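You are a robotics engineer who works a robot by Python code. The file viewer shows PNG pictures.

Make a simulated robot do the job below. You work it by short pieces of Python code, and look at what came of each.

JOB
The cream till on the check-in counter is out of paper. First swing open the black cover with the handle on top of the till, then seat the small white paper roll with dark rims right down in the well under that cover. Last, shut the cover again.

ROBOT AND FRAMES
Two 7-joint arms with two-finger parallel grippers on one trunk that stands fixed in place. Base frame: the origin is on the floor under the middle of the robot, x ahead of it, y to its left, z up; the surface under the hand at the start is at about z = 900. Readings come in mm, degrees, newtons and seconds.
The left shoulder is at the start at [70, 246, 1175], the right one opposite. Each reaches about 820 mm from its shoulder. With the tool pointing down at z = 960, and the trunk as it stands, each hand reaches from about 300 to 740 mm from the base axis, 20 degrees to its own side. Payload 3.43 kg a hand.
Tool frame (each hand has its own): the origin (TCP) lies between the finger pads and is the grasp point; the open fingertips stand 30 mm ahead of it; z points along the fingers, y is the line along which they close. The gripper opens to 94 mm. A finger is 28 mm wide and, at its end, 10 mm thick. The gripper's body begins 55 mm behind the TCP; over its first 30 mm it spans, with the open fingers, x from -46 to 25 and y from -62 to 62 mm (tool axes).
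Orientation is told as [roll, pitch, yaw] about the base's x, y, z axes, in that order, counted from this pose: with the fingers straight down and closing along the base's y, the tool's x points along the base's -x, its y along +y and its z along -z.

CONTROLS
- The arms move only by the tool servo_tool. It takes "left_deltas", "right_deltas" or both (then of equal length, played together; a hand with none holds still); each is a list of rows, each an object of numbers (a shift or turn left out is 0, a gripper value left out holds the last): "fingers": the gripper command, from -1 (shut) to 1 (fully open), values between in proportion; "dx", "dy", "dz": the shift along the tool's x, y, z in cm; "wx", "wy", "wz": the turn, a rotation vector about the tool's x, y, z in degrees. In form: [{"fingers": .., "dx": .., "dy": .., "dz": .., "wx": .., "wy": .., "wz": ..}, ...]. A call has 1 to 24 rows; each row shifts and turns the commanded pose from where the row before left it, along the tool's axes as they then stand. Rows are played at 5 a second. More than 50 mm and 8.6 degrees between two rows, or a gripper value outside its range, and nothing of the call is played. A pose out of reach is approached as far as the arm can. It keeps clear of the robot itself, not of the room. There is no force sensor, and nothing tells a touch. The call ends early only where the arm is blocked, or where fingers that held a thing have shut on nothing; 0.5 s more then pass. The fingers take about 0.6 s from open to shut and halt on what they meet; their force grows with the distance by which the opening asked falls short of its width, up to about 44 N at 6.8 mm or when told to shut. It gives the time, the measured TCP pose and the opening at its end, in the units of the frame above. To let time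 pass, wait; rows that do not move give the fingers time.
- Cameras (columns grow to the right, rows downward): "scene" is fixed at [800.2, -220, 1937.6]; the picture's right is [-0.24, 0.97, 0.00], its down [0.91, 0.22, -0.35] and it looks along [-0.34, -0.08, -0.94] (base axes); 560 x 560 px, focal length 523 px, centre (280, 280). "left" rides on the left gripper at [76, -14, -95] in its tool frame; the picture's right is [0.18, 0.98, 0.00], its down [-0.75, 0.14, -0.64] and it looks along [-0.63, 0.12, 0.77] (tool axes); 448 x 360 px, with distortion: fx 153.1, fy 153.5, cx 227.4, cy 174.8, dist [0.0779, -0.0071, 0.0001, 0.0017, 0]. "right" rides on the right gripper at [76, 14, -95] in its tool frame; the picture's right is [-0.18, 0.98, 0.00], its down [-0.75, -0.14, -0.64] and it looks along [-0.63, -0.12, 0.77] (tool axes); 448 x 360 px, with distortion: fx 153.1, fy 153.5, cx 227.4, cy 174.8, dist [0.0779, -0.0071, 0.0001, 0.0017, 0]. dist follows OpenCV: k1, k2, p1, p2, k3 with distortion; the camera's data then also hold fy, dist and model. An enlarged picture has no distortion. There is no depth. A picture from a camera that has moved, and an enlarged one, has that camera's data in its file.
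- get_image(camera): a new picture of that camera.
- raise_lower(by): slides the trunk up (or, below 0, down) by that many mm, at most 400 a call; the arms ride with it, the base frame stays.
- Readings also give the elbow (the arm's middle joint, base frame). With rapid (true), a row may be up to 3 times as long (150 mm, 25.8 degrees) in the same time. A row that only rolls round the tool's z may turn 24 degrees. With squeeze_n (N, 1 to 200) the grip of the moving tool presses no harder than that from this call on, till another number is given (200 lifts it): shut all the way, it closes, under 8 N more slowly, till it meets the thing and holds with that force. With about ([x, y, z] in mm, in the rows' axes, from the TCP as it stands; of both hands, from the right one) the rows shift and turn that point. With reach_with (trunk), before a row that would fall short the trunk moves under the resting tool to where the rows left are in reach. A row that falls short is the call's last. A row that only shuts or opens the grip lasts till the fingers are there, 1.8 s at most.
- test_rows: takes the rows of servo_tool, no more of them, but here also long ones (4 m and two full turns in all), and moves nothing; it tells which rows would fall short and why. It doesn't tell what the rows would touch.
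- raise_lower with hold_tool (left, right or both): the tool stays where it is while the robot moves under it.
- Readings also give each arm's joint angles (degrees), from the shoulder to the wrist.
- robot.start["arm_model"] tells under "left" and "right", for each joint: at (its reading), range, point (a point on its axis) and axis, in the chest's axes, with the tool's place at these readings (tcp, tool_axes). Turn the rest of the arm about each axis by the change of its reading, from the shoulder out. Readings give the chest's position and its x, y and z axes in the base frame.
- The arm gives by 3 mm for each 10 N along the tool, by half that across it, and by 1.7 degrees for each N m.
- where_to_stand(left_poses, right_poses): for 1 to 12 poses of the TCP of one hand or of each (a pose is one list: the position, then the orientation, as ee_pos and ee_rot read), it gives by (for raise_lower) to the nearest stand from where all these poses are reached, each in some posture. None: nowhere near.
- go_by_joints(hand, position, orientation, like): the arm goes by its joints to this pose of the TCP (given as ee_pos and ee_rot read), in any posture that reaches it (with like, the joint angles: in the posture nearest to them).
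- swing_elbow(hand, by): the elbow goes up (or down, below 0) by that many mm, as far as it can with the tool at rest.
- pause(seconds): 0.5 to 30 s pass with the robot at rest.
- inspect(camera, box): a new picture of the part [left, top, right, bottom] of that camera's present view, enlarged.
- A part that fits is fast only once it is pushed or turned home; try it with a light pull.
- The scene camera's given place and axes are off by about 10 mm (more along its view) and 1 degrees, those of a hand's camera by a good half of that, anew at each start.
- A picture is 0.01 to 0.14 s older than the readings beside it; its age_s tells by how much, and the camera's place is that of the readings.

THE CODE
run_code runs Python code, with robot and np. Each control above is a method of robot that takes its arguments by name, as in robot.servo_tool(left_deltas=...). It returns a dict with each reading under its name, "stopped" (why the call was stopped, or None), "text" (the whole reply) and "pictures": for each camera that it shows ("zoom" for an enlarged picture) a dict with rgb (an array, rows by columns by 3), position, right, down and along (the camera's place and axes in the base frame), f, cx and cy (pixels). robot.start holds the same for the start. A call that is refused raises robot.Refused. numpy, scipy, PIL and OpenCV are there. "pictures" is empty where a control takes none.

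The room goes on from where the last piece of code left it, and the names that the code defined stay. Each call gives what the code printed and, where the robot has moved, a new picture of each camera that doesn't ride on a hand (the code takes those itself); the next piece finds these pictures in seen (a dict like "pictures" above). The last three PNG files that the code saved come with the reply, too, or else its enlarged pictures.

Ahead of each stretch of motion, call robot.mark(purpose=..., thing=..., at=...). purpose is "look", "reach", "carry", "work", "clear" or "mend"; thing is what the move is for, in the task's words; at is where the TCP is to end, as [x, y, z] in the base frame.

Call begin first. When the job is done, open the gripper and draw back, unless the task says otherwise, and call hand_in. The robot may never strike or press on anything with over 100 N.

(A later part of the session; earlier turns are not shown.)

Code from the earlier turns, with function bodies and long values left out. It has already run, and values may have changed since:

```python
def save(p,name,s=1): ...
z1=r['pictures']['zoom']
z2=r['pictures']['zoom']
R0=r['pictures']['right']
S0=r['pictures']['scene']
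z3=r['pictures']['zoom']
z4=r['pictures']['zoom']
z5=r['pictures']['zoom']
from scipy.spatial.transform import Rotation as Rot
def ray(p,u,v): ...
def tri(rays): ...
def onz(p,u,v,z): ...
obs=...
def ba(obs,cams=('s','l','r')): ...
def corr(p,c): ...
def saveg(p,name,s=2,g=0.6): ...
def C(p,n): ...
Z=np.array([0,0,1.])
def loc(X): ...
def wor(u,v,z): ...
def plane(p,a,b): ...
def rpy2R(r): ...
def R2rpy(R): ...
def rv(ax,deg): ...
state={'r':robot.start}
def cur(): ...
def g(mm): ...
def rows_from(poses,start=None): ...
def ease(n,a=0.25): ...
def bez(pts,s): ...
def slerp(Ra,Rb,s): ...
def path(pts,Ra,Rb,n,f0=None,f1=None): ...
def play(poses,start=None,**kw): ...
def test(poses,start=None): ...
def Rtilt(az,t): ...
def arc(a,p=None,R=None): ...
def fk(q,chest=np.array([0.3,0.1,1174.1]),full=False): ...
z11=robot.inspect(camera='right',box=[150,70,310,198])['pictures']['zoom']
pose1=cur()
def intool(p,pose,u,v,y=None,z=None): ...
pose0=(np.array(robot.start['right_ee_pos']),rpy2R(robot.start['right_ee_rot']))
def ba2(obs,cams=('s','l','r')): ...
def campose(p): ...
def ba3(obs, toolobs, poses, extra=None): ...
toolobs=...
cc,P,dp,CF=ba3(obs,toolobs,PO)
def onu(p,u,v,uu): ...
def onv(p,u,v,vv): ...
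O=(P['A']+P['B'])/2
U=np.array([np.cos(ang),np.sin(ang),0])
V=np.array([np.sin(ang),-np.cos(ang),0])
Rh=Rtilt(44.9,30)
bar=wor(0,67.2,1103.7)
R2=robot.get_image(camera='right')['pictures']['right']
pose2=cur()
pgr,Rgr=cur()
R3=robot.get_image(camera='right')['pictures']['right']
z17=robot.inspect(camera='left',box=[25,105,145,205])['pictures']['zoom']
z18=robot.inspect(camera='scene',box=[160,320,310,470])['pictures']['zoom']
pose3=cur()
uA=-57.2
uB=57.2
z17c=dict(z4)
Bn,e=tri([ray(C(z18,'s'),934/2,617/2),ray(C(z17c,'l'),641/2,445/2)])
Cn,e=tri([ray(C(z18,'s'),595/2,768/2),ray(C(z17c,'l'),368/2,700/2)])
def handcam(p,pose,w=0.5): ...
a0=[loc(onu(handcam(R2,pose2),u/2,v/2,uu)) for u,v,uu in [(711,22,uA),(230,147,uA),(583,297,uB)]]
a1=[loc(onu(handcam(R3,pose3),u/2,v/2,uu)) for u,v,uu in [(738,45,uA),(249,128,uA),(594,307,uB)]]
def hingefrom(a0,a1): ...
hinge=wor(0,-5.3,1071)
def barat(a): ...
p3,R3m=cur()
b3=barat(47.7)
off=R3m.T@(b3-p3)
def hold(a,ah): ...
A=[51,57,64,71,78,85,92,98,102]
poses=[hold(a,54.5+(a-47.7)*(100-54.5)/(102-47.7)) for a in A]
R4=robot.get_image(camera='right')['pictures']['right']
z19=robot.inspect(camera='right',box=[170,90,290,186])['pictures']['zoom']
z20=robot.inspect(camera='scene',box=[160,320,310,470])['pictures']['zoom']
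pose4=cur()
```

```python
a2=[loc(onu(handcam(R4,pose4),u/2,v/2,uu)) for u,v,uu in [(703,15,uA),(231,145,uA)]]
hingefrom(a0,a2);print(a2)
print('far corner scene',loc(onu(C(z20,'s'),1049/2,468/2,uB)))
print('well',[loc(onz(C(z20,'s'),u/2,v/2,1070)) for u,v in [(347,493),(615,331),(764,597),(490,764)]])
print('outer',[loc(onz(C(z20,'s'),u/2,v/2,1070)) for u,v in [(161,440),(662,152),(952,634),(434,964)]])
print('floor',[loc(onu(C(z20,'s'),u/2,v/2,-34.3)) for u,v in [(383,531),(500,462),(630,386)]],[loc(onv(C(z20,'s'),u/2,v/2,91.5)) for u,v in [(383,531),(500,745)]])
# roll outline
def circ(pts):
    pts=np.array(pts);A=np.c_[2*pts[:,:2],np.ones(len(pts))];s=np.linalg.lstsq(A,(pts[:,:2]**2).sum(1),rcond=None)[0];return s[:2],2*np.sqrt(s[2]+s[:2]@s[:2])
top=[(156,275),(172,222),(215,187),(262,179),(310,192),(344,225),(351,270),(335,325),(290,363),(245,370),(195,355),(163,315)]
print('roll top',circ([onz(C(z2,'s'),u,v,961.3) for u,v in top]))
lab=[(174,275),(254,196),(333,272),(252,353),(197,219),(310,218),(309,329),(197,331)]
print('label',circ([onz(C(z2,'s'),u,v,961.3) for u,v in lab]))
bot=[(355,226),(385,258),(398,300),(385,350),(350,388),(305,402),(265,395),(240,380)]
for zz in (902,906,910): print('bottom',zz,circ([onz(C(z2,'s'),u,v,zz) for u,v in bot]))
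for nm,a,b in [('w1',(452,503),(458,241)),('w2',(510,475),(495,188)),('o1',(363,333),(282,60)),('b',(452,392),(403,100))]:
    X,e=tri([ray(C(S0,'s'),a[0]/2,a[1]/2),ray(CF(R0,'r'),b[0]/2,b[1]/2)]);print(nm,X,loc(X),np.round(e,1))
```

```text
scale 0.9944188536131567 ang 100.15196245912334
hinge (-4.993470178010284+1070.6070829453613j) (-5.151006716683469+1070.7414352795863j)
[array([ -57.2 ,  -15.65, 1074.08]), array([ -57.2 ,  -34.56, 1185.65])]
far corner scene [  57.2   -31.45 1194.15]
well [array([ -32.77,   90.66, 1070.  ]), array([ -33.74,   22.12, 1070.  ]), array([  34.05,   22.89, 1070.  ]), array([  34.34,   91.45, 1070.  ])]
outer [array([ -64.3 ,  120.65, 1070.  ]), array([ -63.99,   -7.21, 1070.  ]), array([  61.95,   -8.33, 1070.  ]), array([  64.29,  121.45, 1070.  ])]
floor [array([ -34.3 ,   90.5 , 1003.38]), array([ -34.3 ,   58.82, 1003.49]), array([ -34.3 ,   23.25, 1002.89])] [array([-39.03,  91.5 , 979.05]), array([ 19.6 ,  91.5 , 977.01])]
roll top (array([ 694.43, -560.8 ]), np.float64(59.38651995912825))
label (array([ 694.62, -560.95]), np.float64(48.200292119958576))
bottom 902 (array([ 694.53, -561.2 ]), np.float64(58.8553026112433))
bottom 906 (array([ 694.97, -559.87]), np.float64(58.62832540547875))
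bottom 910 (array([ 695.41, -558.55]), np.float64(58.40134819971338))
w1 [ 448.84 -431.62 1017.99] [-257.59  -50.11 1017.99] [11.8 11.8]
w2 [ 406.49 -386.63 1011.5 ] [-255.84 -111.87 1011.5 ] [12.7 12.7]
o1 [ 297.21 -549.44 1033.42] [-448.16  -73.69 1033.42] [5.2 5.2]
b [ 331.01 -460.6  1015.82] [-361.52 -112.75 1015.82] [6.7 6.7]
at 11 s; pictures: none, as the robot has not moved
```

```python
import itertools
def boxpts(x,y,z,n=4): return np.array(list(itertools.product(np.linspace(*x,n),np.linspace(*y,n),np.linspace(*z,n))))
def handpts(gap):
    h=gap/2
    parts={'fing':np.vstack([boxpts((-13,13),(s*h,s*(h+10)),(8,30)) for s in(1,-1)]+[boxpts((-14,14),(s*h,s*(h+16)),(-55,8)) for s in(1,-1)]),
     'body':np.vstack([boxpts((-25,25),(-62,62),(-85,-55),6),boxpts((-50,-20),(-22,22),(-105,-55)),boxpts((-32,32),(-64,64),(-125,-85),6)]),
     'cam':boxpts((58,96),(-6,34),(-120,-78)),
     'wrist':np.array([[48*np.cos(a),48*np.sin(a),z] for a in np.linspace(0,6.28,12) for z in(-130,-160,-190,-230)])}
    return parts
def dbox(Pl,lo,hi):
    d=np.maximum(np.maximum(np.array(lo)-Pl,Pl-np.array(hi)),0);return np.linalg.norm(d,axis=1)
def locs(X): return np.c_[(X-O)@U,(X-O)@V,X[:,2]]
OB={'housing':((-63,-7,1000),(63,121,1071)),'till':((-80,-40,900),(330,330,1007)),'disp':((82,5,1000),(300,80,1150)),'keys':((88,80,1000),(300,270,1075)),'boxes':((-600,-135,900),(-250,-10,1045)),'basket':((-650,200,900),(-370,480,990))}
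def clear(poses,gap,cov=100,extra=None,skip=()):
    best={}
    for i,q in enumerate(poses):
        parts=handpts(gap if len(q)<3 or q[2] is None or q[2]<=-1 else (q[2]+1)*47)
        if extra is not None: parts['load']=extra
        for n,pt in parts.items():
            X=q[0]+pt@q[1].T;L=locs(X)
            ds={k:dbox(L,*b).min() for k,b in OB.items()}
            Lc=locs(hinge+(X-hinge)@rv(-U,cov))
            ds['cover']=dbox(Lc,(-58,-1,1071),(58,115,1081)).min();ds['handle']=dbox(Lc,(-38,62,1080),(38,73,1109)).min()
            for k,d in ds.items():
                if k not in best or d<best[k][0]: best[k]=(round(float(d),1),n,i)
    print(best)
rollc=np.array([694.6,-560.8,961.3])
def rollgrasp(az,t,depth=9,xo=4):
    R=Rtilt(az,t);rad=np.array([np.cos(np.radians(az)),np.sin(np.radians(az)),0])
    corner=rollc-xo*rad-depth*Z
    return corner-R@np.array([12,0,30.]),R
p4,R4m=cur()
for az,t in [(-27,30),(-10,30),(0,30),(0,33),(10,33)]:
    pr,Rr=rollgrasp(az,t);print(az,t,pr,np.linalg.norm(pr-190*Rr[:,2]-[70,-246,1174]),np.degrees(Rot.from_matrix(R4m.T@Rr).magnitude()))
    test([(p4-40*R4m[:,2],R4m),(wor(-150,0,1150),slerp(R4m,Rr,.5)),(pr+40*Z,Rr),(pr,Rr)])
```

```text
-27 30 [ 686.93 -556.89  984.28] 596.3706934951065 116.68592280760014
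every row is in reach
-10 30 [ 686.12 -559.31  984.28] 601.5020706488672 109.81628941994616
right hand would fall short: row 3, 4 (row 3: joint 7 at its end (1 is at the shoulder); short by 66.0 mm and 15.0 degrees; another posture of the arm reaches the last pose; with reach_with the robot looks for a place from which the rows are in reach)
0 30 [ 685.99 -560.8   984.28] 609.2337586557088 106.47591142426535
every row is in reach
0 33 [ 684.32 -560.8   984.  ] 600.8326884502995 105.40984053282938
every row is in reach
10 33 [ 684.48 -562.58  984.  ] 612.8586178039035 102.88123286909307
every row is in reach
at 11 s; pictures: scene
```

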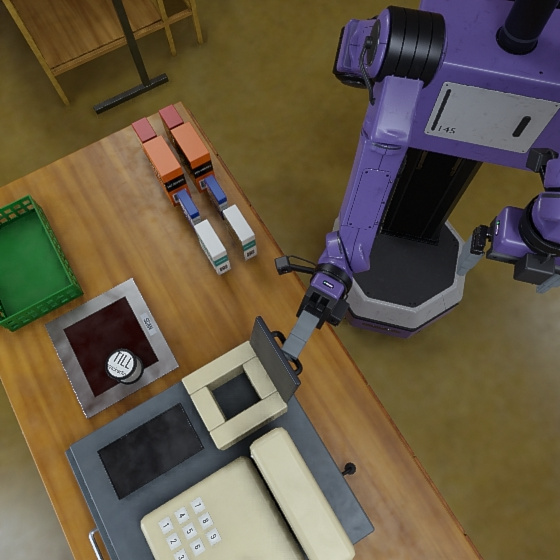

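```python
def sm(x): x=np.clip(x,0,1);return x*x*(3-2*x)
def ramp(x,a=0.25):
    t=np.linspace(0,1,501);v=np.minimum(1,np.minimum(t,1-t)/a+0.05);s=np.cumsum(v);s=(s-s[0])/(s[-1]-s[0]);return float(np.interp(x,t,s))
az=-10
pr,Rr=rollgrasp(az,30);prp=pr+40*Z
def mk(n,a0_,a1_,y0,y1):
    pp=path([p4,p4-90*R4m[:,2],wor(-170,-110,1165),wor(-175,60,1190),prp+90*Z,prp],R4m,R4m,n)
    out=[];dR=R4m@(rv(-U,100)@Rh).T
    for i,q in enumerate(pp):
        t=(i+1)/n;sa=ramp((t-a0_)/(a1_-a0_));sy=ramp((t-y0)/(y1-y0))
        out.append((q[0],slerp(dR,np.eye(3),t)@rv(Z,(az-44.9)*sy)@rv(-U,100*(1-sa))@Rh,g(32) if t<0.3 else g(82)))
    return out
def simik(q,poses,start):
    q=np.array(q,float);p,R=start;log=[]
    for P2 in poses:
        for s in np.linspace(0,1,6)[1:]:
            pt=p+(P2[0]-p)*s;Rt=slerp(R,P2[1],s)
            for it in range(2):
                pc,Rc=fk(q);e=np.r_[(pt-pc)/200,Rot.from_matrix(Rt@Rc.T).as_rotvec()]
                J=np.zeros((6,7))
                for j in range(7):
                    d=q.copy();d[j]+=.01;pj,Rj=fk(d);J[:,j]=np.r_[(pj-pc)/200,Rot.from_matrix(Rj@Rc.T).as_rotvec()]/np.radians(.01)
                q+=np.degrees(J.T@np.linalg.solve(J@J.T+1e-3*np.eye(6),e))
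        p,R=P2[0],P2[1];log.append(q.copy())
    return np.array(log)
for prm in [(22,0.08,0.85,0.35,1.0),(22,0.08,0.95,0.2,0.95)]:
    ps=mk(*prm);rows=rows_from(ps)
    print(prm,max(np.linalg.norm([r_['dx'],r_['dy'],r_['dz']]) for r_ in rows),max(np.linalg.norm([r_['wx'],r_['wy'],r_['wz']]) for r_ in rows))
    clear(ps[2:],32);test(ps)
    for a in (120,-120): test(ps+[(prp,Rr@rv([0,0,1],a))])
    print(simik(state['r']['right_joint angles'],ps,cur())[1::2].round(0))
```

```text
(22, 0.08, 0.85, 0.35, 1.0) 2.6907731719038903 9.064511887915376
{'housing': (61.2, 'fing', 0), 'till': (42.8, 'fing', 19), 'disp': (111.4, 'fing', 0), 'keys': (176.2, 'fing', 0), 'boxes': (71.8, 'cam', 2), 'basket': (131.2, 'body', 19), 'cover': (30.1, 'fing', 0), 'handle': (10.1, 'fing', 0)}
every row is in reach
every row is in reach
every row is in reach
[[ 147.  -13.    4.  122.    2.   87. -123.]
 [ 154.  -10.    6.  130.    2.   84. -121.]
 [ 166.    3.    2.  137.    1.   67. -117.]
 [ 175.   16.   -7.  133.    7.   38. -114.]
 [ 173.   14.  -14.  121.   24.   11. -109.]
 [ 162.    5.  -23.  104.   40.  -16.  -91.]
 [ 148.    7.  -29.   85.   46.  -38.  -68.]
 [ 135.   14.  -30.   64.   50.  -55.  -47.]
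 [ 123.   20.  -29.   47.   53.  -61.  -32.]
 [ 117.   20.  -30.   43.   54.  -57.  -24.]
 [ 115.   19.  -31.   44.   54.  -54.  -22.]]
(22, 0.08, 0.95, 0.2, 0.95) 2.6907731719038908 7.9714880226410765
{'housing': (59.2, 'fing', 5), 'till': (42.8, 'fing', 19), 'disp': (111.4, 'fing', 0), 'keys': (176.1, 'fing', 0), 'boxes': (70.1, 'cam', 2), 'basket': (131.2, 'body', 19), 'cover': (30.3, 'fing', 0), 'handle': (10.3, 'fing', 0)}
every row is in reach
every row is in reach
every row is in reach
[[ 147.  -13.    4.  122.    2.   87. -123.]
 [ 153.  -11.    6.  130.    2.   85. -121.]
 [ 163.   -0.    2.  137.    1.   72. -118.]
 [ 171.    9.   -3.  134.   14.   50. -118.]
 [ 170.    9.   -9.  123.   39.   30. -123.]
 [ 157.   -8.  -24.  109.  105.   -2. -148.]
 [ 157.   27.   -5.   91.  108.   34. -185.]
 [ 144.   36.    4.   72.  118.   46. -197.]
 [ 129.   40.   14.   54.  128.   53. -203.]
 [ 120.   40.   19.   45.  133.   54. -204.]
 [ 117.   41.   20.   44.  134.   53. -204.]]
at 11 s; pictures: scene
```

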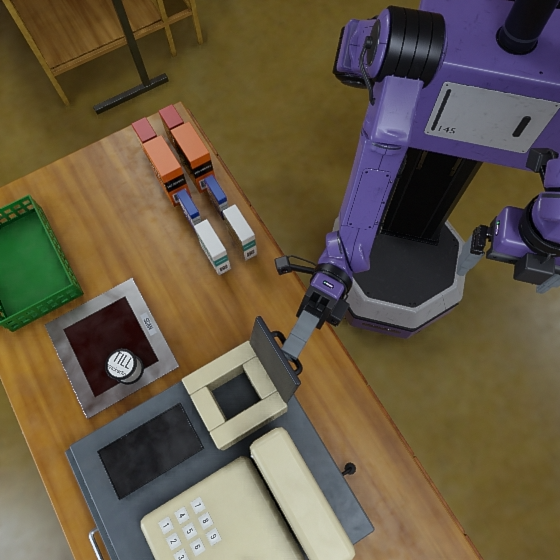

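```python
ps=[(p4,R4m,g(30))]+mk(23,0.07,0.88,0.37,1.0);rows=rows_from(ps)
mx=max(np.linalg.norm([r_['wx'],r_['wy'],r_['wz']]) for r_ in rows);print(mx)
qq=simik(state['r']['right_joint angles'],ps,cur());print(qq[-1])
t=test(ps)
if mx<8.6 and qq[-1][5]<0 and 'every row' in t['text']:
    robot.mark(purpose='clear',thing='handle of the black cover',at=[float(x) for x in p4])
    robot.servo_tool(right_deltas=[{'fingers':g(30)}])
    robot.mark(purpose='reach',thing='white paper roll with dark rims',at=[float(x) for x in pr])
    r=play(ps[1:],start=(p4,R4m))
    R5=robot.get_image(camera='right')['pictures']['right'];saveg(R5,'r.png',2,0.9)
    z21=robot.inspect(camera='right',box=[150,60,300,180])['pictures']['zoom'];saveg(z21,'z21.png',2,0.8)
    z22=robot.inspect(camera='scene',box=[60,300,190,430])['pictures']['zoom'];saveg(z22,'z22.png',2,0.8)
    pose5=cur();print(pose5[1].T@(R5['position']-pose5[0]))
```

```text
8.45752931426812
[115.    19.31 -30.32  43.97  53.12 -54.13 -21.85]
every row is in reach
None | {'time_s': 17.8, 'right_ee_pos': [685.0, -555.0, 1024.9], 'right_ee_rot': [0.1, -29.8, -9.7], 'right_finger_gap': 82.0, 'right_joint angles': [119.9, 33.3, 1.9, 45.4, 4.0, -49.8, -5.3], 'right_elbow': [293.9, -404.6, 1269.9], "right joints allow a turn about the tool's z of": [190.0, -180.0], 'chest position': [-1.3, -0.7, 1175.6]}
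err [-1.12  4.31  0.62] [-0.25  0.2  -0.26] loc [-177.4   203.99 1024.9 ]
[ 75.7   15.71 -95.65]
at 18 s; pictures: scene, r.png, z21.png, z22.png
```

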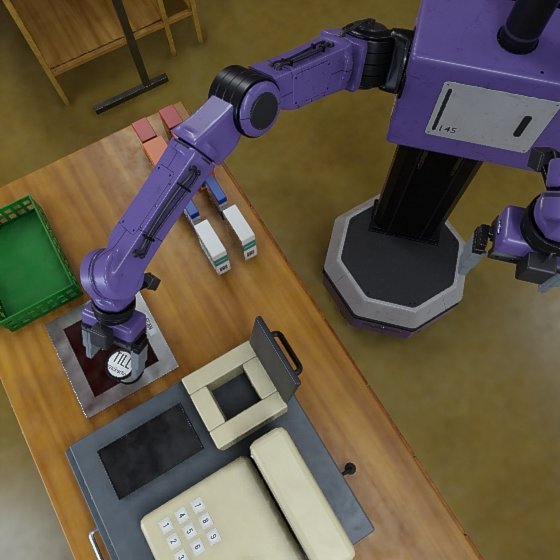

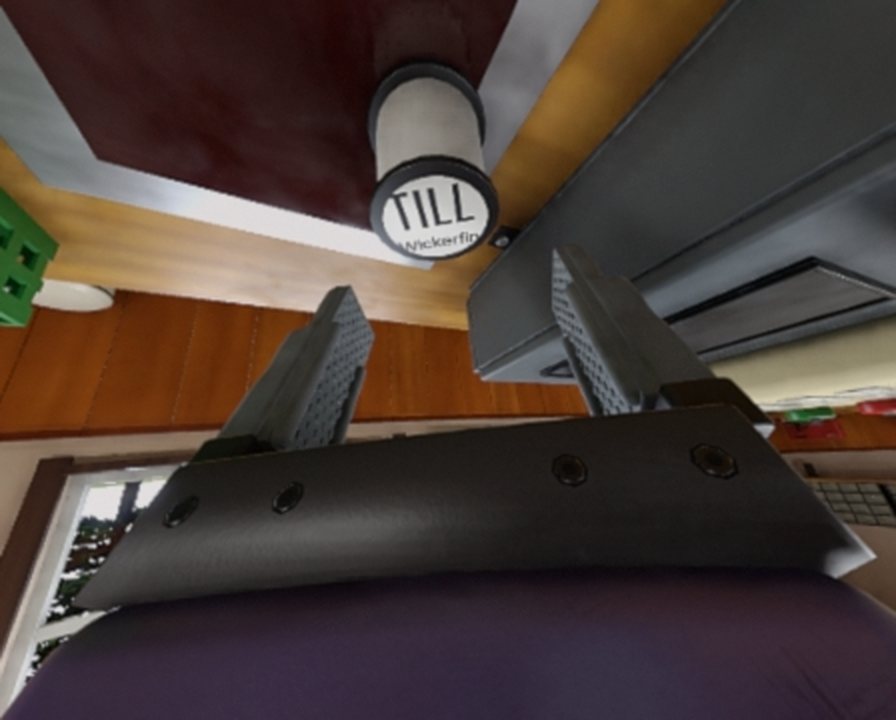

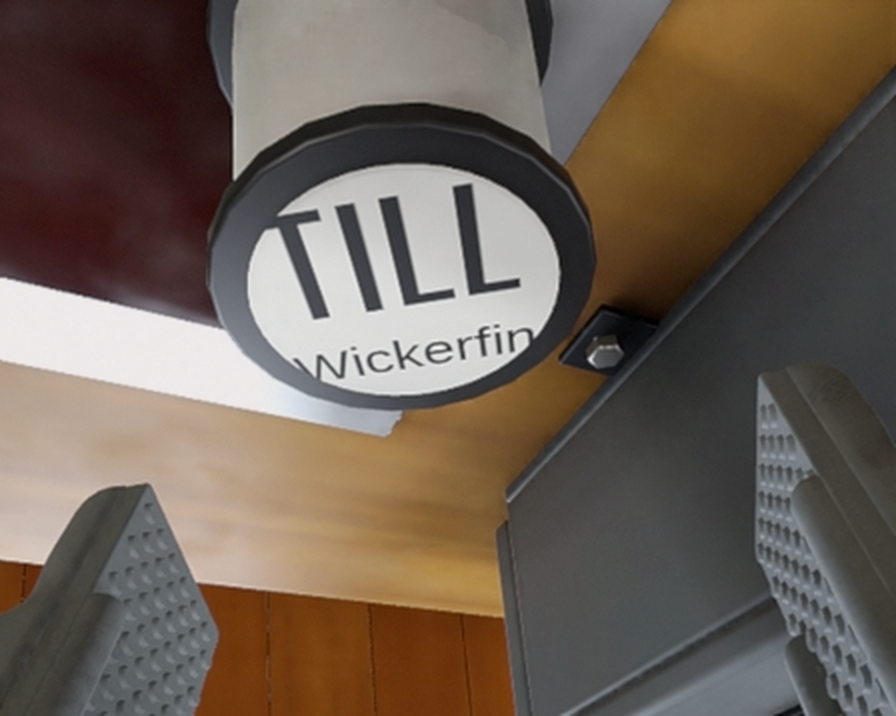

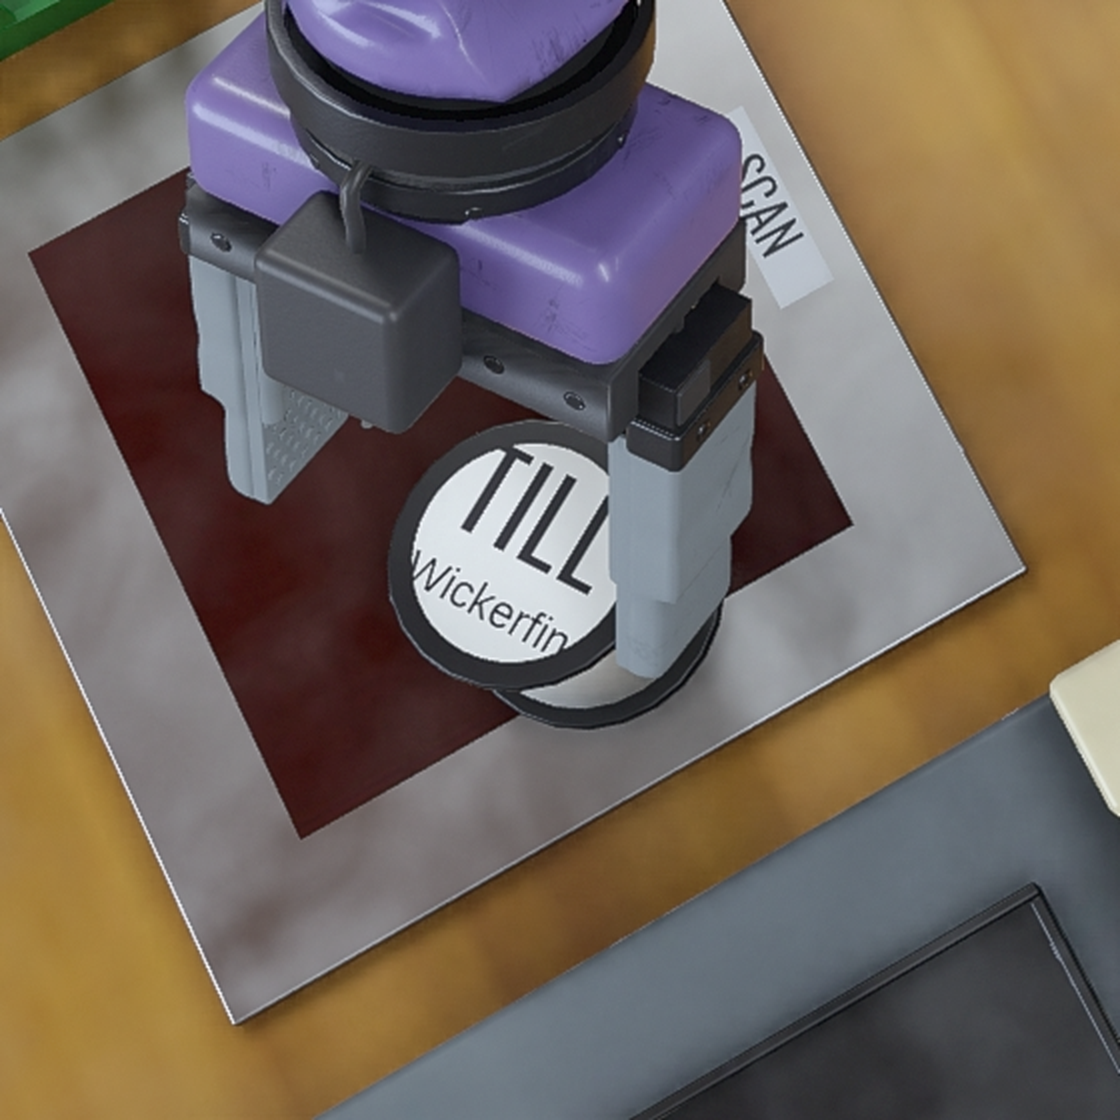

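```python
obs['tb']=[('s',z22,461/2,527/2),('r',z21,313/2,320/2)]
obs['l1']=[('s',z22,520/2,558/2),('r',z21,406/2,304/2)]
obs['l2']=[('s',z22,586/2,594/2),('r',z21,521/2,287/2)]
obs['it']=[('s',z22,533/2,466/2),('r',z21,335/2,206/2)]
obs['sc2']=[('s',z22,236/2,1024/2),('l',z5,314/2,650/2),('r',z3,238/2,481/2),('r',z21,388/2,436/2)]
obs['g4']=[('s',z22,28/2,252/2),('r',R5,98/2,160/2)]
PO=[(R0['position'],pose0),(z11['position'],pose1),(R5['position'],pose5),(R2['position'],pose2),(R4['position'],pose4)]
obs['n1']=obs['n1'][:4]+[('r',R4,680/2,108/2)]
obs['n2']=obs['n2'][:2]+[('r',R4,603/2,258/2)]
to=toolobs+[('r',z21,2,758/2,375/2,1,41,1),('r',z21,2,757/2,555/2,-1,41,1),('r',z21,2,149/2,484/2,1,41,-1),('r',z21,2,219/2,635/2,-1,41,-1),('s',z22,2,269/2,504/2,-1,41,-1),('s',z22,2,617/2,663/2,-1,41,1)]
cc_old=cc
cc,P,dp,CF=ba3(obs,to,PO);print(cc)
for k in P: print(k,P[k],loc(P[k]))
zt=np.mean([P[k][2] for k in('tb','l1','l2','it')]);print('zt',zt)
labr=[(248,285),(290,200),(400,163),(500,190),(560,275),(520,352),(410,396),(300,365)]
print('label hand',circ([onz(CF(z21,'r'),u/2,v/2,zt) for u,v in labr]),'scene',circ([onz(C(z2,'s'),u,v,zt) for u,v in lab]))
print('rim scene',circ([onz(C(z2,'s'),u,v,zt-1.5) for u,v in top]))
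c2=circ([onz(CF(z21,'r'),u/2,v/2,zt) for u,v in labr])[0]
def oncyl(p,u,v,c,rad):
    o,d=ray(p,u,v);a=d[:2]@d[:2];b=2*d[:2]@(o[:2]-c);k=(o[:2]-c)@(o[:2]-c)-rad**2
    return o+d*(-b-np.sqrt(b*b-4*a*k))/(2*a)
print('rim lower/upper',oncyl(CF(z21,'r'),400/2,103/2,c2,29.3),oncyl(CF(z21,'r'),400/2,123/2,c2,29.3),'bottom',oncyl(CF(R5,'r'),423/2,62/2,c2,29.3))
print('well',[loc(onz(C(z20,'s'),u/2,v/2,P['A'][2]-9.5)) for u,v in [(347,493),(615,331),(764,597),(490,764)]])
```

```text
finger [13.69  0.7  29.63] cost 23.90332101058444 244 dp [[-0.43  0.34 -0.49]
 [ 0.01  0.14  0.51]
 [-0.08  0.59  0.06]
 [-0.79  0.28 -0.07]
 [-0.13 -0.19  0.1 ]]
{'s': array([ 1.66,  7.52, -5.71, -0.12, -0.43, -0.21]), 'l': array([-0.14, -6.52, -3.51,  0.33,  0.08,  0.14]), 'r': array([ 0.71,  1.08, 11.55, -0.5 , -0.09,  0.17])}
A [ 626.31 -325.24 1076.29] [ -56.79   -0.19 1076.29]
B [ 707.73 -243.66 1076.33] [  58.46   -0.51 1076.33]
C [ 788.51 -325.26 1076.31] [  58.09  114.32 1076.31]
D [ 707.44 -406.36 1076.38] [ -56.59  114.54 1076.38]
sc1 [ 664.4  -466.48  901.89] [-129.51  126.75  901.89]
sc2 [ 805.13 -606.91  901.97] [-128.95  325.55  901.97]
sc3 [ 509.07 -620.36  901.93] [-348.16  126.1   901.93]
g1 [ 664.4  -508.51  901.96] [-159.18  156.52  901.96]
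g2 [ 763.31 -607.43  901.94] [-158.95  296.4   901.94]
g3 [ 551.88 -620.6   901.97] [-318.    156.49  901.97]
rolltop [ 695.52 -561.05  958.08] [-174.22  215.7   958.08]
n1 [ 639.19 -304.37 1066.27] [ -32.94   -5.88 1066.27]
n2 [ 688.42 -255.86 1067.8 ] [  36.17   -5.49 1067.8 ]
tb [ 693.8  -575.68  960.87] [-185.76  224.85  960.87]
l1 [ 697.09 -560.93  960.48] [-173.02  216.73  960.48]
l2 [ 701.12 -543.81  960.85] [-158.09  207.44  960.85]
it [ 677.03 -564.8   959.68] [-189.97  205.31  959.68]
g4 [ 650.07 -719.2   904.59] [-318.04  295.64  904.59]
zt 960.469331238678
label hand (array([ 695.88, -560.92]), np.float64(47.80517210849085)) scene (array([ 695.48, -560.63]), np.float64(48.31225434959827))
rim scene (array([ 695.11, -561.01]), np.float64(59.61540202631846))
rim lower/upper [ 668.61 -550.2   956.33] [ 668.52 -550.43  959.83] bottom [ 668.34 -550.93  905.36]
well [array([ -32.1 ,   90.8 , 1066.79]), array([ -33.06,   21.91, 1066.79]), array([  35.08,   22.69, 1066.79]), array([  35.35,   91.6 , 1066.79])]
at 18 s; pictures: none, as the robot has not moved
```

```python
rollc=np.array([695.8,-561.2,960.2])
def rollgrasp(az,t,depth=10.5,xo=4.5):
    R=Rtilt(az,t);rad=np.array([np.cos(np.radians(az)),np.sin(np.radians(az)),0])
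    corner=rollc-xo*rad-depth*Z
    return corner-R@np.array([13.7,0,29.7]),R
pr,Rr=rollgrasp(-10,30);print(pr)
robot.mark(purpose='reach',thing='white paper roll with dark rims',at=[float(x) for x in pr])
p,R=cur()
r=play(path([p,pr+18*Z,pr],R,Rr,5,f1=g(74))+[(pr,Rr,-1)],squeeze_n=20)
R6=robot.get_image(camera='right')['pictures']['right'];saveg(R6,'r.png',2,0.9)
z23=robot.inspect(camera='right',box=[150,60,300,180])['pictures']['zoom'];saveg(z23,'z23.png',2,0.8)
z24=robot.inspect(camera='scene',box=[60,300,190,430])['pictures']['zoom'];saveg(z24,'z24.png',2,0.8)
pose6=cur();print(pose6[1].T@(R6['position']-pose6[0]))
```

```text
[ 688.43 -559.9   982.27]
None | {'time_s': 20.7, 'right_ee_pos': [687.9, -558.4, 981.5], 'right_ee_rot': [-0.2, -30.1, -10.1], 'right_finger_gap': 58.7, 'right_joint angles': [113.2, 33.8, 4.0, 42.5, 4.6, -45.7, -7.9], 'right_elbow': [304.1, -405.9, 1243.8], "right joints allow a turn about the tool's z of": [190.0, -180.0], 'chest position': [-1.3, -0.8, 1175.6]}
err [-0.53  1.5  -0.77] [ 0.25 -0.1   0.09] loc [-177.75  208.44  981.5 ]
[ 74.93  13.72 -93.3 ]
at 21 s; pictures: scene, r.png, z23.png, z24.png
```

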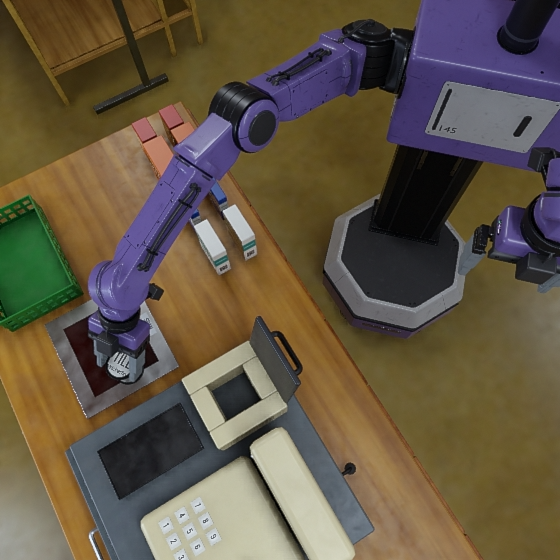

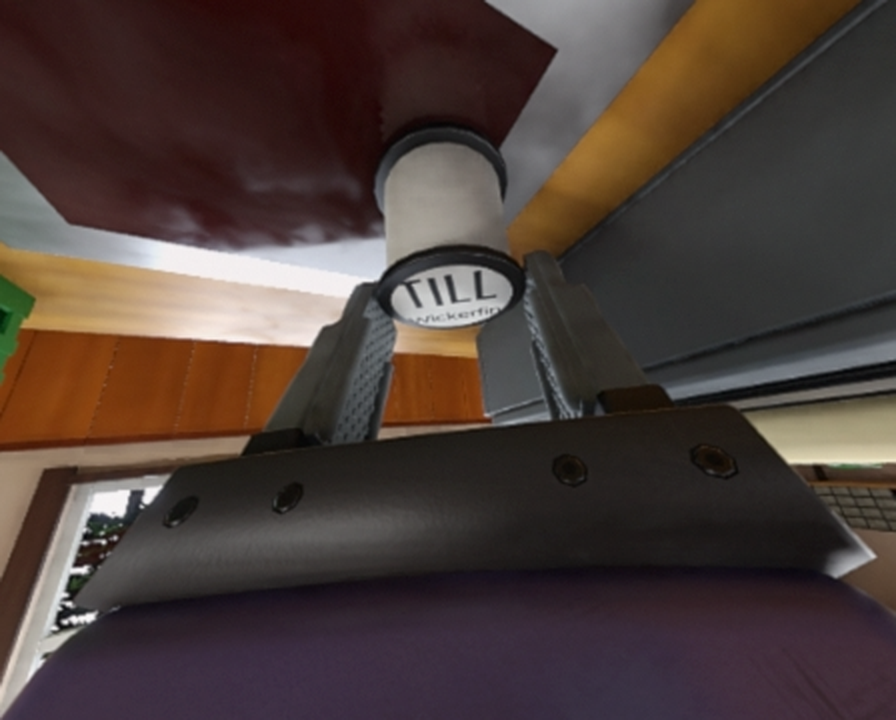

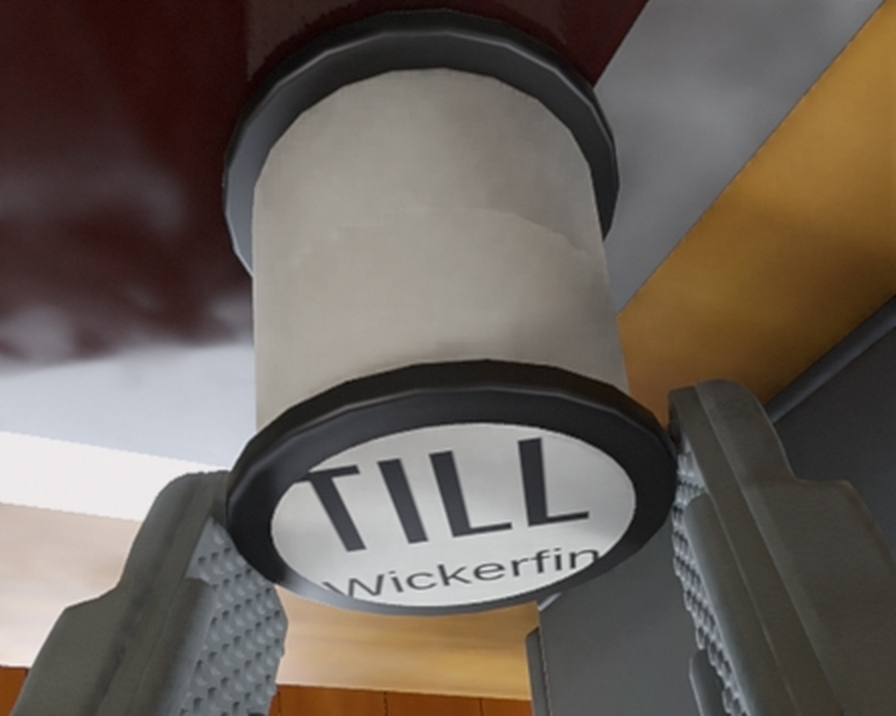

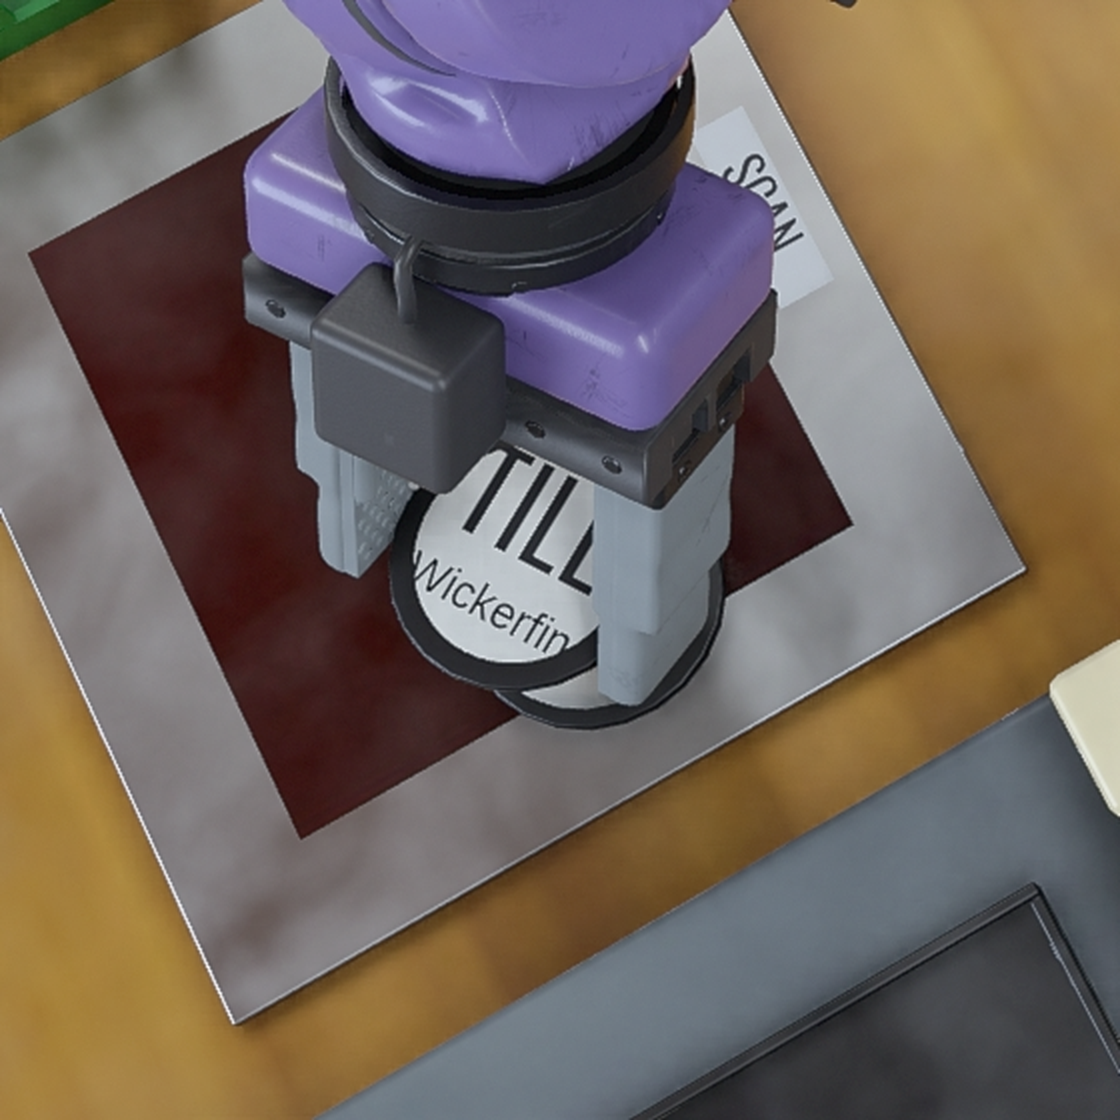

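```python
def toolcam(p,pose):
    q=dict(p);q['position']=pose[0]+pose[1]@np.array([76,14,-95.]);return corr(q,cc['r'])
lab6=[(272,528),(320,463),(400,430),(480,422),(570,438),(636,497),(597,556),(520,593),(420,607),(325,583)]
for zz in (958,960,962,964):
    c_,d_=circ([onz(toolcam(z23,pose6),u/2,v/2,zz) for u,v in lab6]);print(zz,c_,d_)
print('corner',pose6[0]+pose6[1]@np.array([13.7,0,29.7]))
topT=pose6[1].T@(np.r_[circ([onz(toolcam(z23,pose6),u/2,v/2,960) for u,v in lab6])[0],960]-pose6[0]);print(topT)
topT[1]=0
axT=pose6[1].T@(-Z)
e1=np.cross([0,1,0],axT);load=np.array([topT+h*axT+29.7*(np.cos(a)*e1+np.sin(a)*np.array([0,1,0])) for h in(0,28,57) for a in np.linspace(0,6.28,25)])
Rw=rv(Z,44.9+10.1)@pose6[1];print(R2rpy(Rw))
wellc=wor(1,56.8,1069)
pw=wellc+(57+16)*Z-Rw@topT;print(pw,loc(pw))
p6=pose6[0]
pp=path([p6,p6+110*Z,wor(-160,150,1190),pw+25*Z-25*U+15*V,pw],Rw,Rw,18)
pc=[(q[0],slerp(pose6[1],Rw,ramp(((i+1)/18-0.3)/0.65))) for i,q in enumerate(pp)]
clear(pc,59,extra=load);test(pc+[(pw-62*Z,Rw)])
for q in pc: print(loc(q[0]),R2rpy(q[1])[2].round(),np.linalg.norm(q[0]-190*q[1][:,2]-[70,-246,1174]).round())
clear([(pw-60*Z,Rw)],70)
```

```text
958 [ 701.78 -561.81] 50.68122176965368
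960 [ 698.31 -560.74] 49.111940527017346
962 [ 694.83 -559.67] 47.54265928435595
964 [ 691.36 -558.6 ] 45.973378041677044
corner [ 690.88 -559.04  948.93]
[ 1.56 -0.4  23.95]
[ -0.2 -30.1  44.9]
[ 699.87 -332.27 1163.5 ] [  -9.66   56.72 1163.5 ]
{'housing': (13.9, 'load', 17), 'till': (46.7, 'load', 6), 'disp': (51.3, 'load', 17), 'keys': (61.2, 'load', 17), 'boxes': (83.4, 'cam', 0), 'basket': (114.5, 'body', 0), 'cover': (22.6, 'body', 17), 'handle': (38.9, 'fing', 17)}
every row is in reach
[-177.73  208.39  987.08] -10.0 602.0
[-177.58  207.95  997.98] -10.0 601.0
[-177.    206.51 1014.16] -10.0 600.0
[-175.39  203.15 1035.42] -10.0 598.0
[-172.17  197.46 1058.52] -10.0 595.0
[-167.1   189.77 1080.69] -10.0 591.0
[-159.88  180.16 1101.48] -7.0 589.0
[-150.33  168.85 1120.37] -2.0 587.0
[-138.43  156.15 1136.9 ] 4.0 587.0
[-124.36  142.44 1150.69] 10.0 587.0
[-108.41  128.14 1161.53] 16.0 588.0
[ -90.96  113.63 1169.35] 22.0 590.0
[ -72.37   99.2  1174.14] 28.0 593.0
[ -53.01   85.12 1175.8 ] 34.0 596.0
[ -35.29   72.99 1174.33] 40.0 600.0
[ -22.04   64.38 1170.81] 43.0 603.0
[ -13.55   59.08 1166.62] 45.0 603.0
[  -9.66   56.72 1163.5 ] 45.0 602.0
{'housing': (0.0, 'fing', 0), 'till': (63.9, 'fing', 0), 'disp': (65.3, 'fing', 0), 'keys': (72.0, 'fing', 0), 'boxes': (145.2, 'cam', 0), 'basket': (305.4, 'cam', 0), 'cover': (11.5, 'body', 0), 'handle': (22.5, 'body', 0)}
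at 21 s; pictures: scene
```

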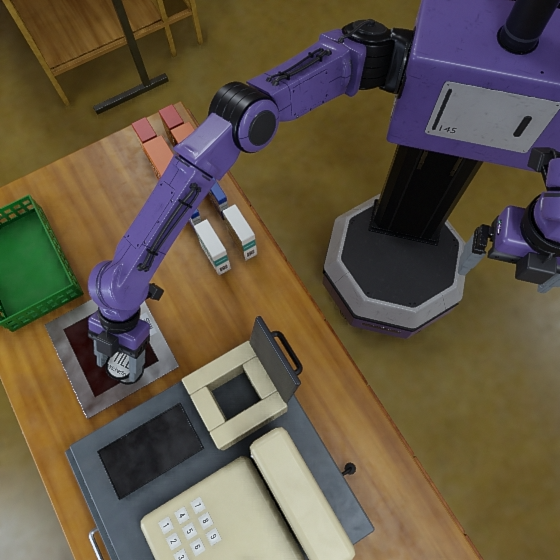

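```python
topT=pose6[1].T@(np.array([695.9,-560,961.4])-pose6[0]);print(topT);topT[1]=0
load=np.array([topT+h*axT+29.7*(np.cos(a)*e1+np.sin(a)*np.array([0,1,0])) for h in(0,28,57) for a in np.linspace(0,6.28,25)])
pw=wellc+(57+16)*Z-Rw@topT
pp=path([p6,p6+110*Z,wor(-160,150,1198),pw+25*Z-25*U+15*V,pw],Rw,Rw,18)
pc=[(q[0],slerp(pose6[1],Rw,ramp(((i+1)/18-0.28)/0.68))) for i,q in enumerate(pp)]
clear(pc,59,extra=load)
robot.mark(purpose='carry',thing='white paper roll, into the well',at=[float(x) for x in pw-58*Z])
r=play(pc)
R7=robot.get_image(camera='right')['pictures']['right'];saveg(R7,'r.png',2,0.9)
z25=robot.inspect(camera='right',box=[150,60,300,180])['pictures']['zoom'];saveg(z25,'z25.png',2,0.8)
z26=robot.inspect(camera='scene',box=[160,320,310,470])['pictures']['zoom'];saveg(z26,'z26.png',2,0.8)
pose7=cur();print(pose7[1].T@(R7['position']-pose7[0]))
```

```text
[ 3.02 -0.1  21.48]
{'housing': (13.9, 'load', 17), 'till': (48.9, 'fing', 3), 'disp': (51.3, 'load', 17), 'keys': (61.2, 'load', 17), 'boxes': (83.4, 'cam', 0), 'basket': (114.5, 'body', 0), 'cover': (22.0, 'body', 17), 'handle': (38.7, 'fing', 17)}
None | {'time_s': 24.8, 'right_ee_pos': [701.8, -332.2, 1161.4], 'right_ee_rot': [-0.1, -30.1, 45.2], 'right_finger_gap': 58.7, 'right_joint angles': [126.6, 25.3, 23.4, 42.6, 13.7, -81.8, -30.7], 'right_elbow': [300.5, -360.9, 1312.9], "right joints allow a turn about the tool's z of": [210.0, -150.0], 'chest position': [-1.3, -0.7, 1175.6]}
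err [ 0.16 -1.68 -0.7 ] [-0.25 -0.   -0.26] loc [  -8.23   58.03 1161.4 ]
[ 76.15  16.49 -95.26]
at 25 s; pictures: scene, r.png, z25.png, z26.png
```

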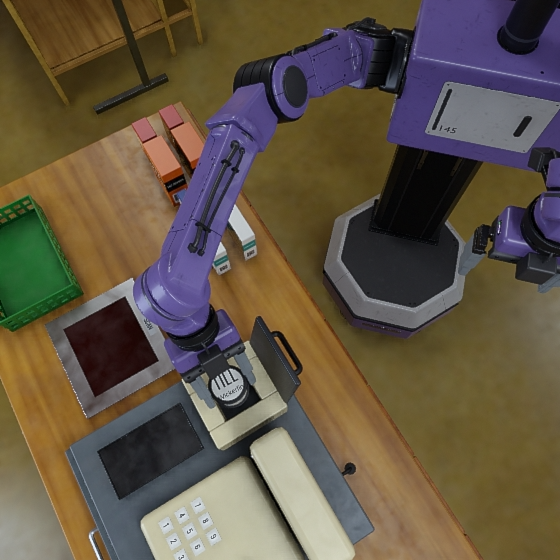

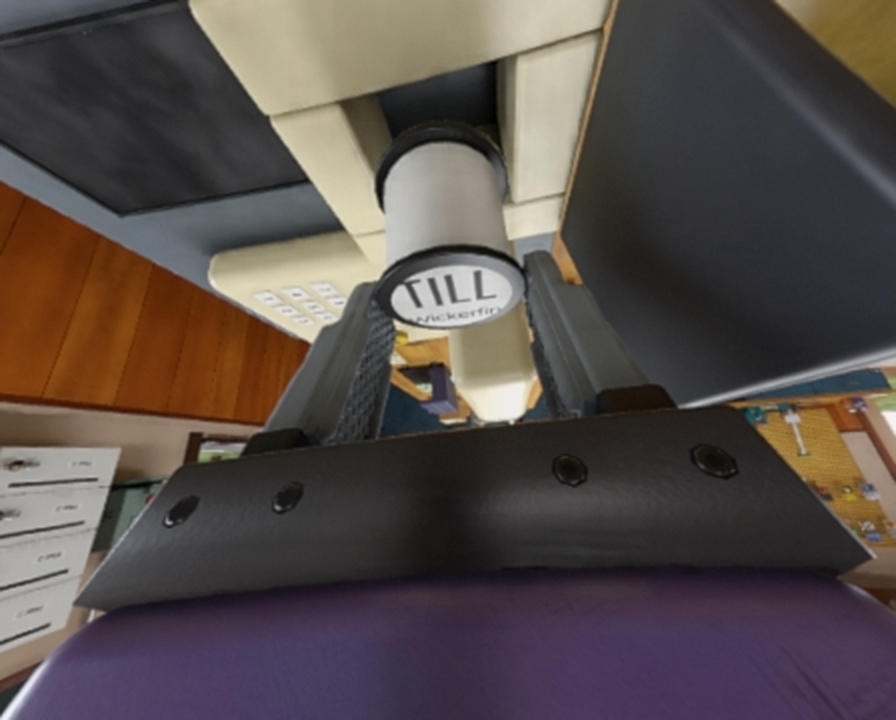

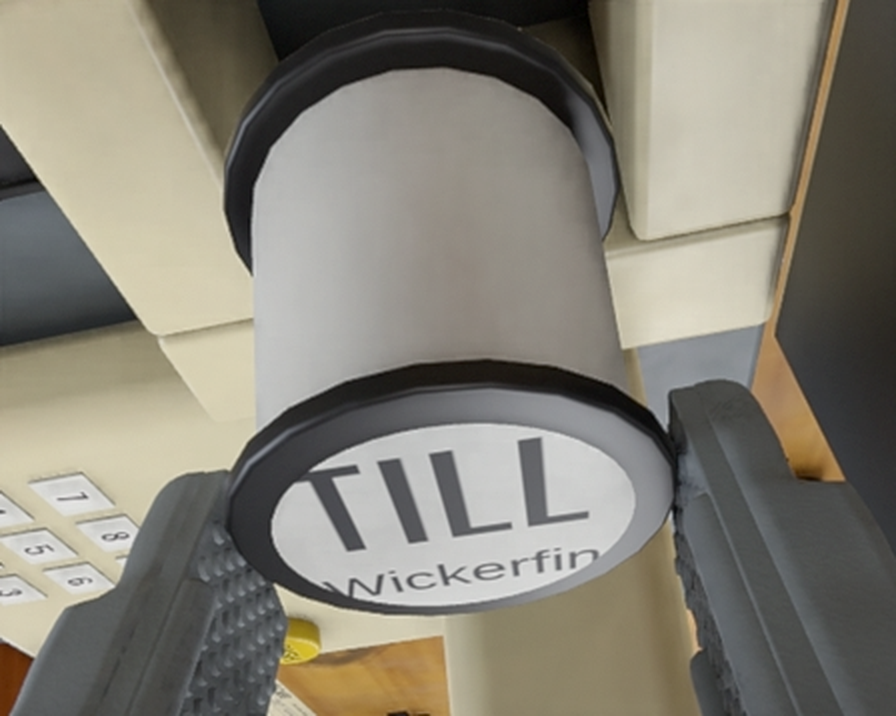

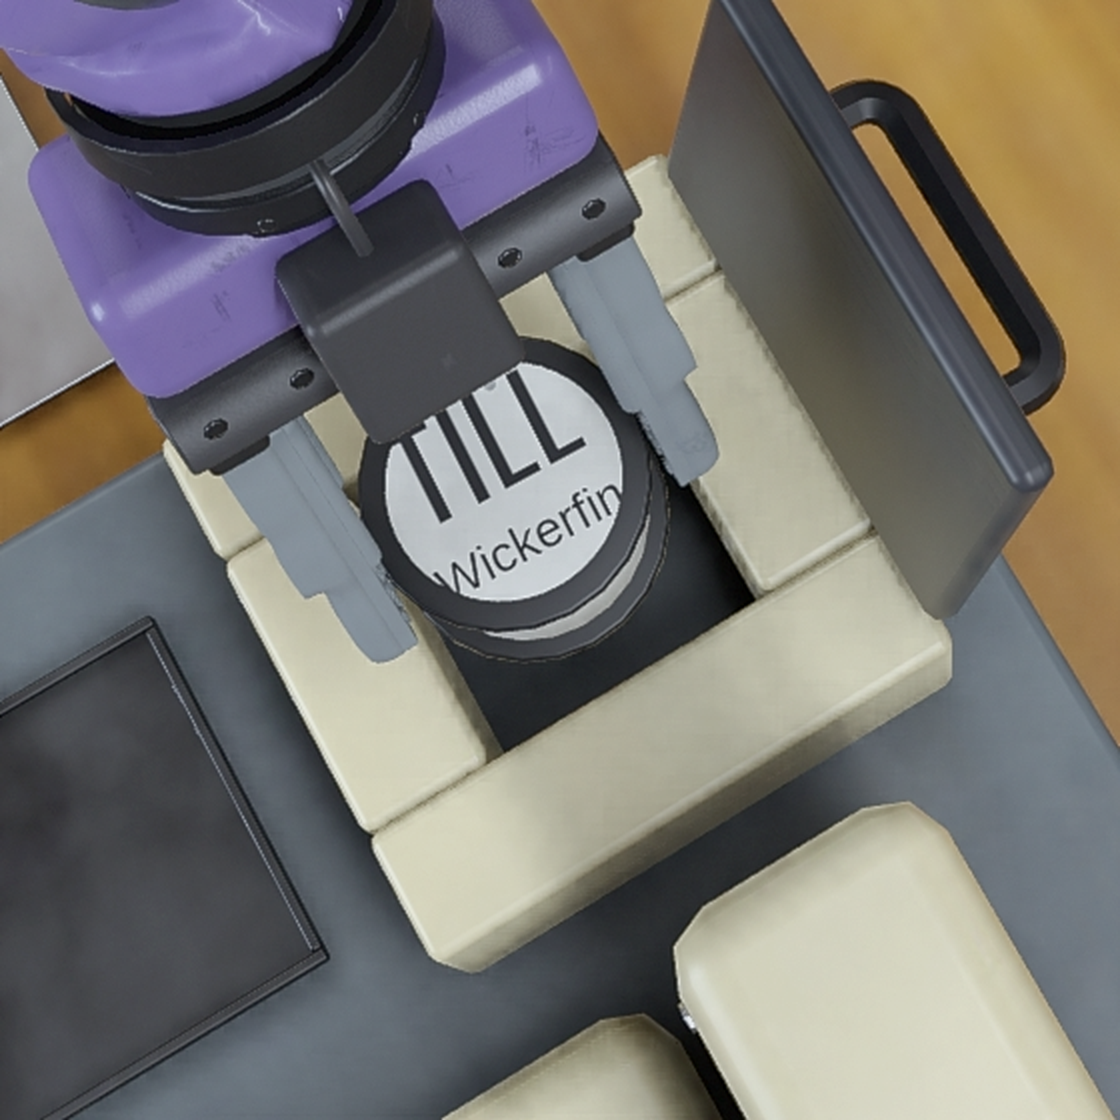

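```python
tc=toolcam(z25,pose7);tR=toolcam(R7,pose7)
print('top by tool',loc(pose7[0]+pose7[1]@topT),'corner',loc(pose7[0]+pose7[1]@np.array([13.7,0,29.7])))
for zz in (1064,1067,1070,1073):
    n=[loc(onz(tR,270/2,117/2,zz)),loc(onz(tR,603/2,28/2,zz)),loc(onz(tc,789/2,214/2,zz)),loc(onz(tc,158/2,336/2,zz))]
    print(zz,np.array(n)[:,:2].ravel(),'centre',np.mean(n,0),'len v',(n[0][1]-n[1][1]+n[3][1]-n[2][1])/2,'len u',(n[2][0]-n[1][0]+n[3][0]-n[0][0])/2)
    n=[loc(onz(C(z26,'s'),u/2,v/2,zz)) for u,v in [(226,560),(722,270),(874,532),(372,835)]]
    print('   scene',np.mean(n,0),(n[0][1]-n[1][1]+n[3][1]-n[2][1])/2,(n[2][0]-n[1][0]+n[3][0]-n[0][0])/2)
lab7=[(384,484),(400,545),(445,588),(503,602),(565,585),(605,545),(623,484),(605,420),(560,378),(525,365)]
for zz in (1137,1141,1145):
    c_,d_=circ([onz(C(z26,'s'),u/2,v/2,zz) for u,v in lab7]);print(loc(np.r_[c_,zz]),d_)
b7=[(420,620),(470,653),(525,663),(580,650),(635,610),(665,555),(670,510)]
c_,d_=circ([onz(C(z26,'s'),u/2,v/2,1085) for u,v in b7]);print(loc(np.r_[c_,1085]),d_)
```

```text
top by tool [  -0.08   58.02 1141.3 ] corner [  -5.19   58.06 1128.83]
1064 [-30.67 120.81 -30.81  -7.23  38.22  -7.82  37.8  120.82] centre [   3.63   56.65 1064.  ] len v 128.34091686425677 len u 68.75337582575806
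   scene [   0.79   57.58 1064.  ] 126.53735060968523 68.33302220365957
1067 [-32.4  119.17 -32.54  -6.09  35.    -6.67  34.59 119.18] centre [   1.16   56.4  1067.  ] len v 125.561349444626 len u 67.26433672502425
   scene [   1.3    57.56 1067.  ] 126.10416792695672 68.09909378857492
1070 [-34.13 117.54 -34.26  -4.95  31.78  -5.53  31.38 117.55] centre [  -1.31   56.15 1070.  ] len v 122.78178202499515 len u 65.77529762429043
   scene [   1.81   57.54 1070.  ] 125.67098524422813 67.86516537349033
1073 [-35.86 115.9  -35.99  -3.82  28.56  -4.38  28.17 115.91] centre [  -3.78   55.91 1073.  ] len v 120.00221460536437 len u 64.2862585235566
   scene [   2.32   57.52 1073.  ] 125.23780256149956 67.63123695840567
[  -2.9    59.08 1137.  ] 48.46529116348706
[  -2.14   59.04 1141.  ] 48.22396995332202
[  -1.39   59.   1145.  ] 47.98264874315376
[  -4.11   58.81 1085.  ] 62.683962986809135
at 25 s; pictures: none, as the robot has not moved
```

```python
p7,R7m=cur();Rw2=Rtilt(44.9,30)
pd=p7+2.7*U-1.5*V-60.8*Z
robot.mark(purpose='carry',thing='white paper roll, into the well',at=[float(x) for x in pd])
sh=2.7*U-1.5*V
pc=[(p7+sh*min(1,k)-d*Z,slerp(R7m,Rw2,min(1,k))) for k,d in [(.5,3),(1,9),(1,17),(1,26),(1,36),(1,45),(1,53),(1,58),(1,60.8)]]
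r=play(pc)
R8=robot.get_image(camera='right')['pictures']['right'];saveg(R8,'r.png',2,0.9)
z27=robot.inspect(camera='right',box=[150,60,300,180])['pictures']['zoom'];saveg(z27,'z27.png',2,0.8)
z28=robot.inspect(camera='scene',box=[160,320,310,470])['pictures']['zoom'];saveg(z28,'z28.png',2,0.8)
pose8=cur();print(pose8[1].T@(R8['position']-pose8[0]))
```

```text
None | {'time_s': 27.1, 'right_ee_pos': [701.3, -329.1, 1102.0], 'right_ee_rot': [-0.1, -30.0, 44.6], 'right_finger_gap': 58.7, 'right_joint angles': [124.9, 26.9, 22.0, 50.0, 10.5, -70.9, -35.8], 'right_elbow': [306.0, -368.0, 1304.5], "right joints allow a turn about the tool's z of": [220.0, -150.0], 'chest position': [-1.2, -0.7, 1175.6]}
err [-1.35  0.13  1.4 ] [0.25 0.   0.26] loc [  -6.4    55.48 1102.  ]
[ 76.12  13.05 -94.08]
at 27 s; pictures: scene, r.png, z27.png, z28.png
```

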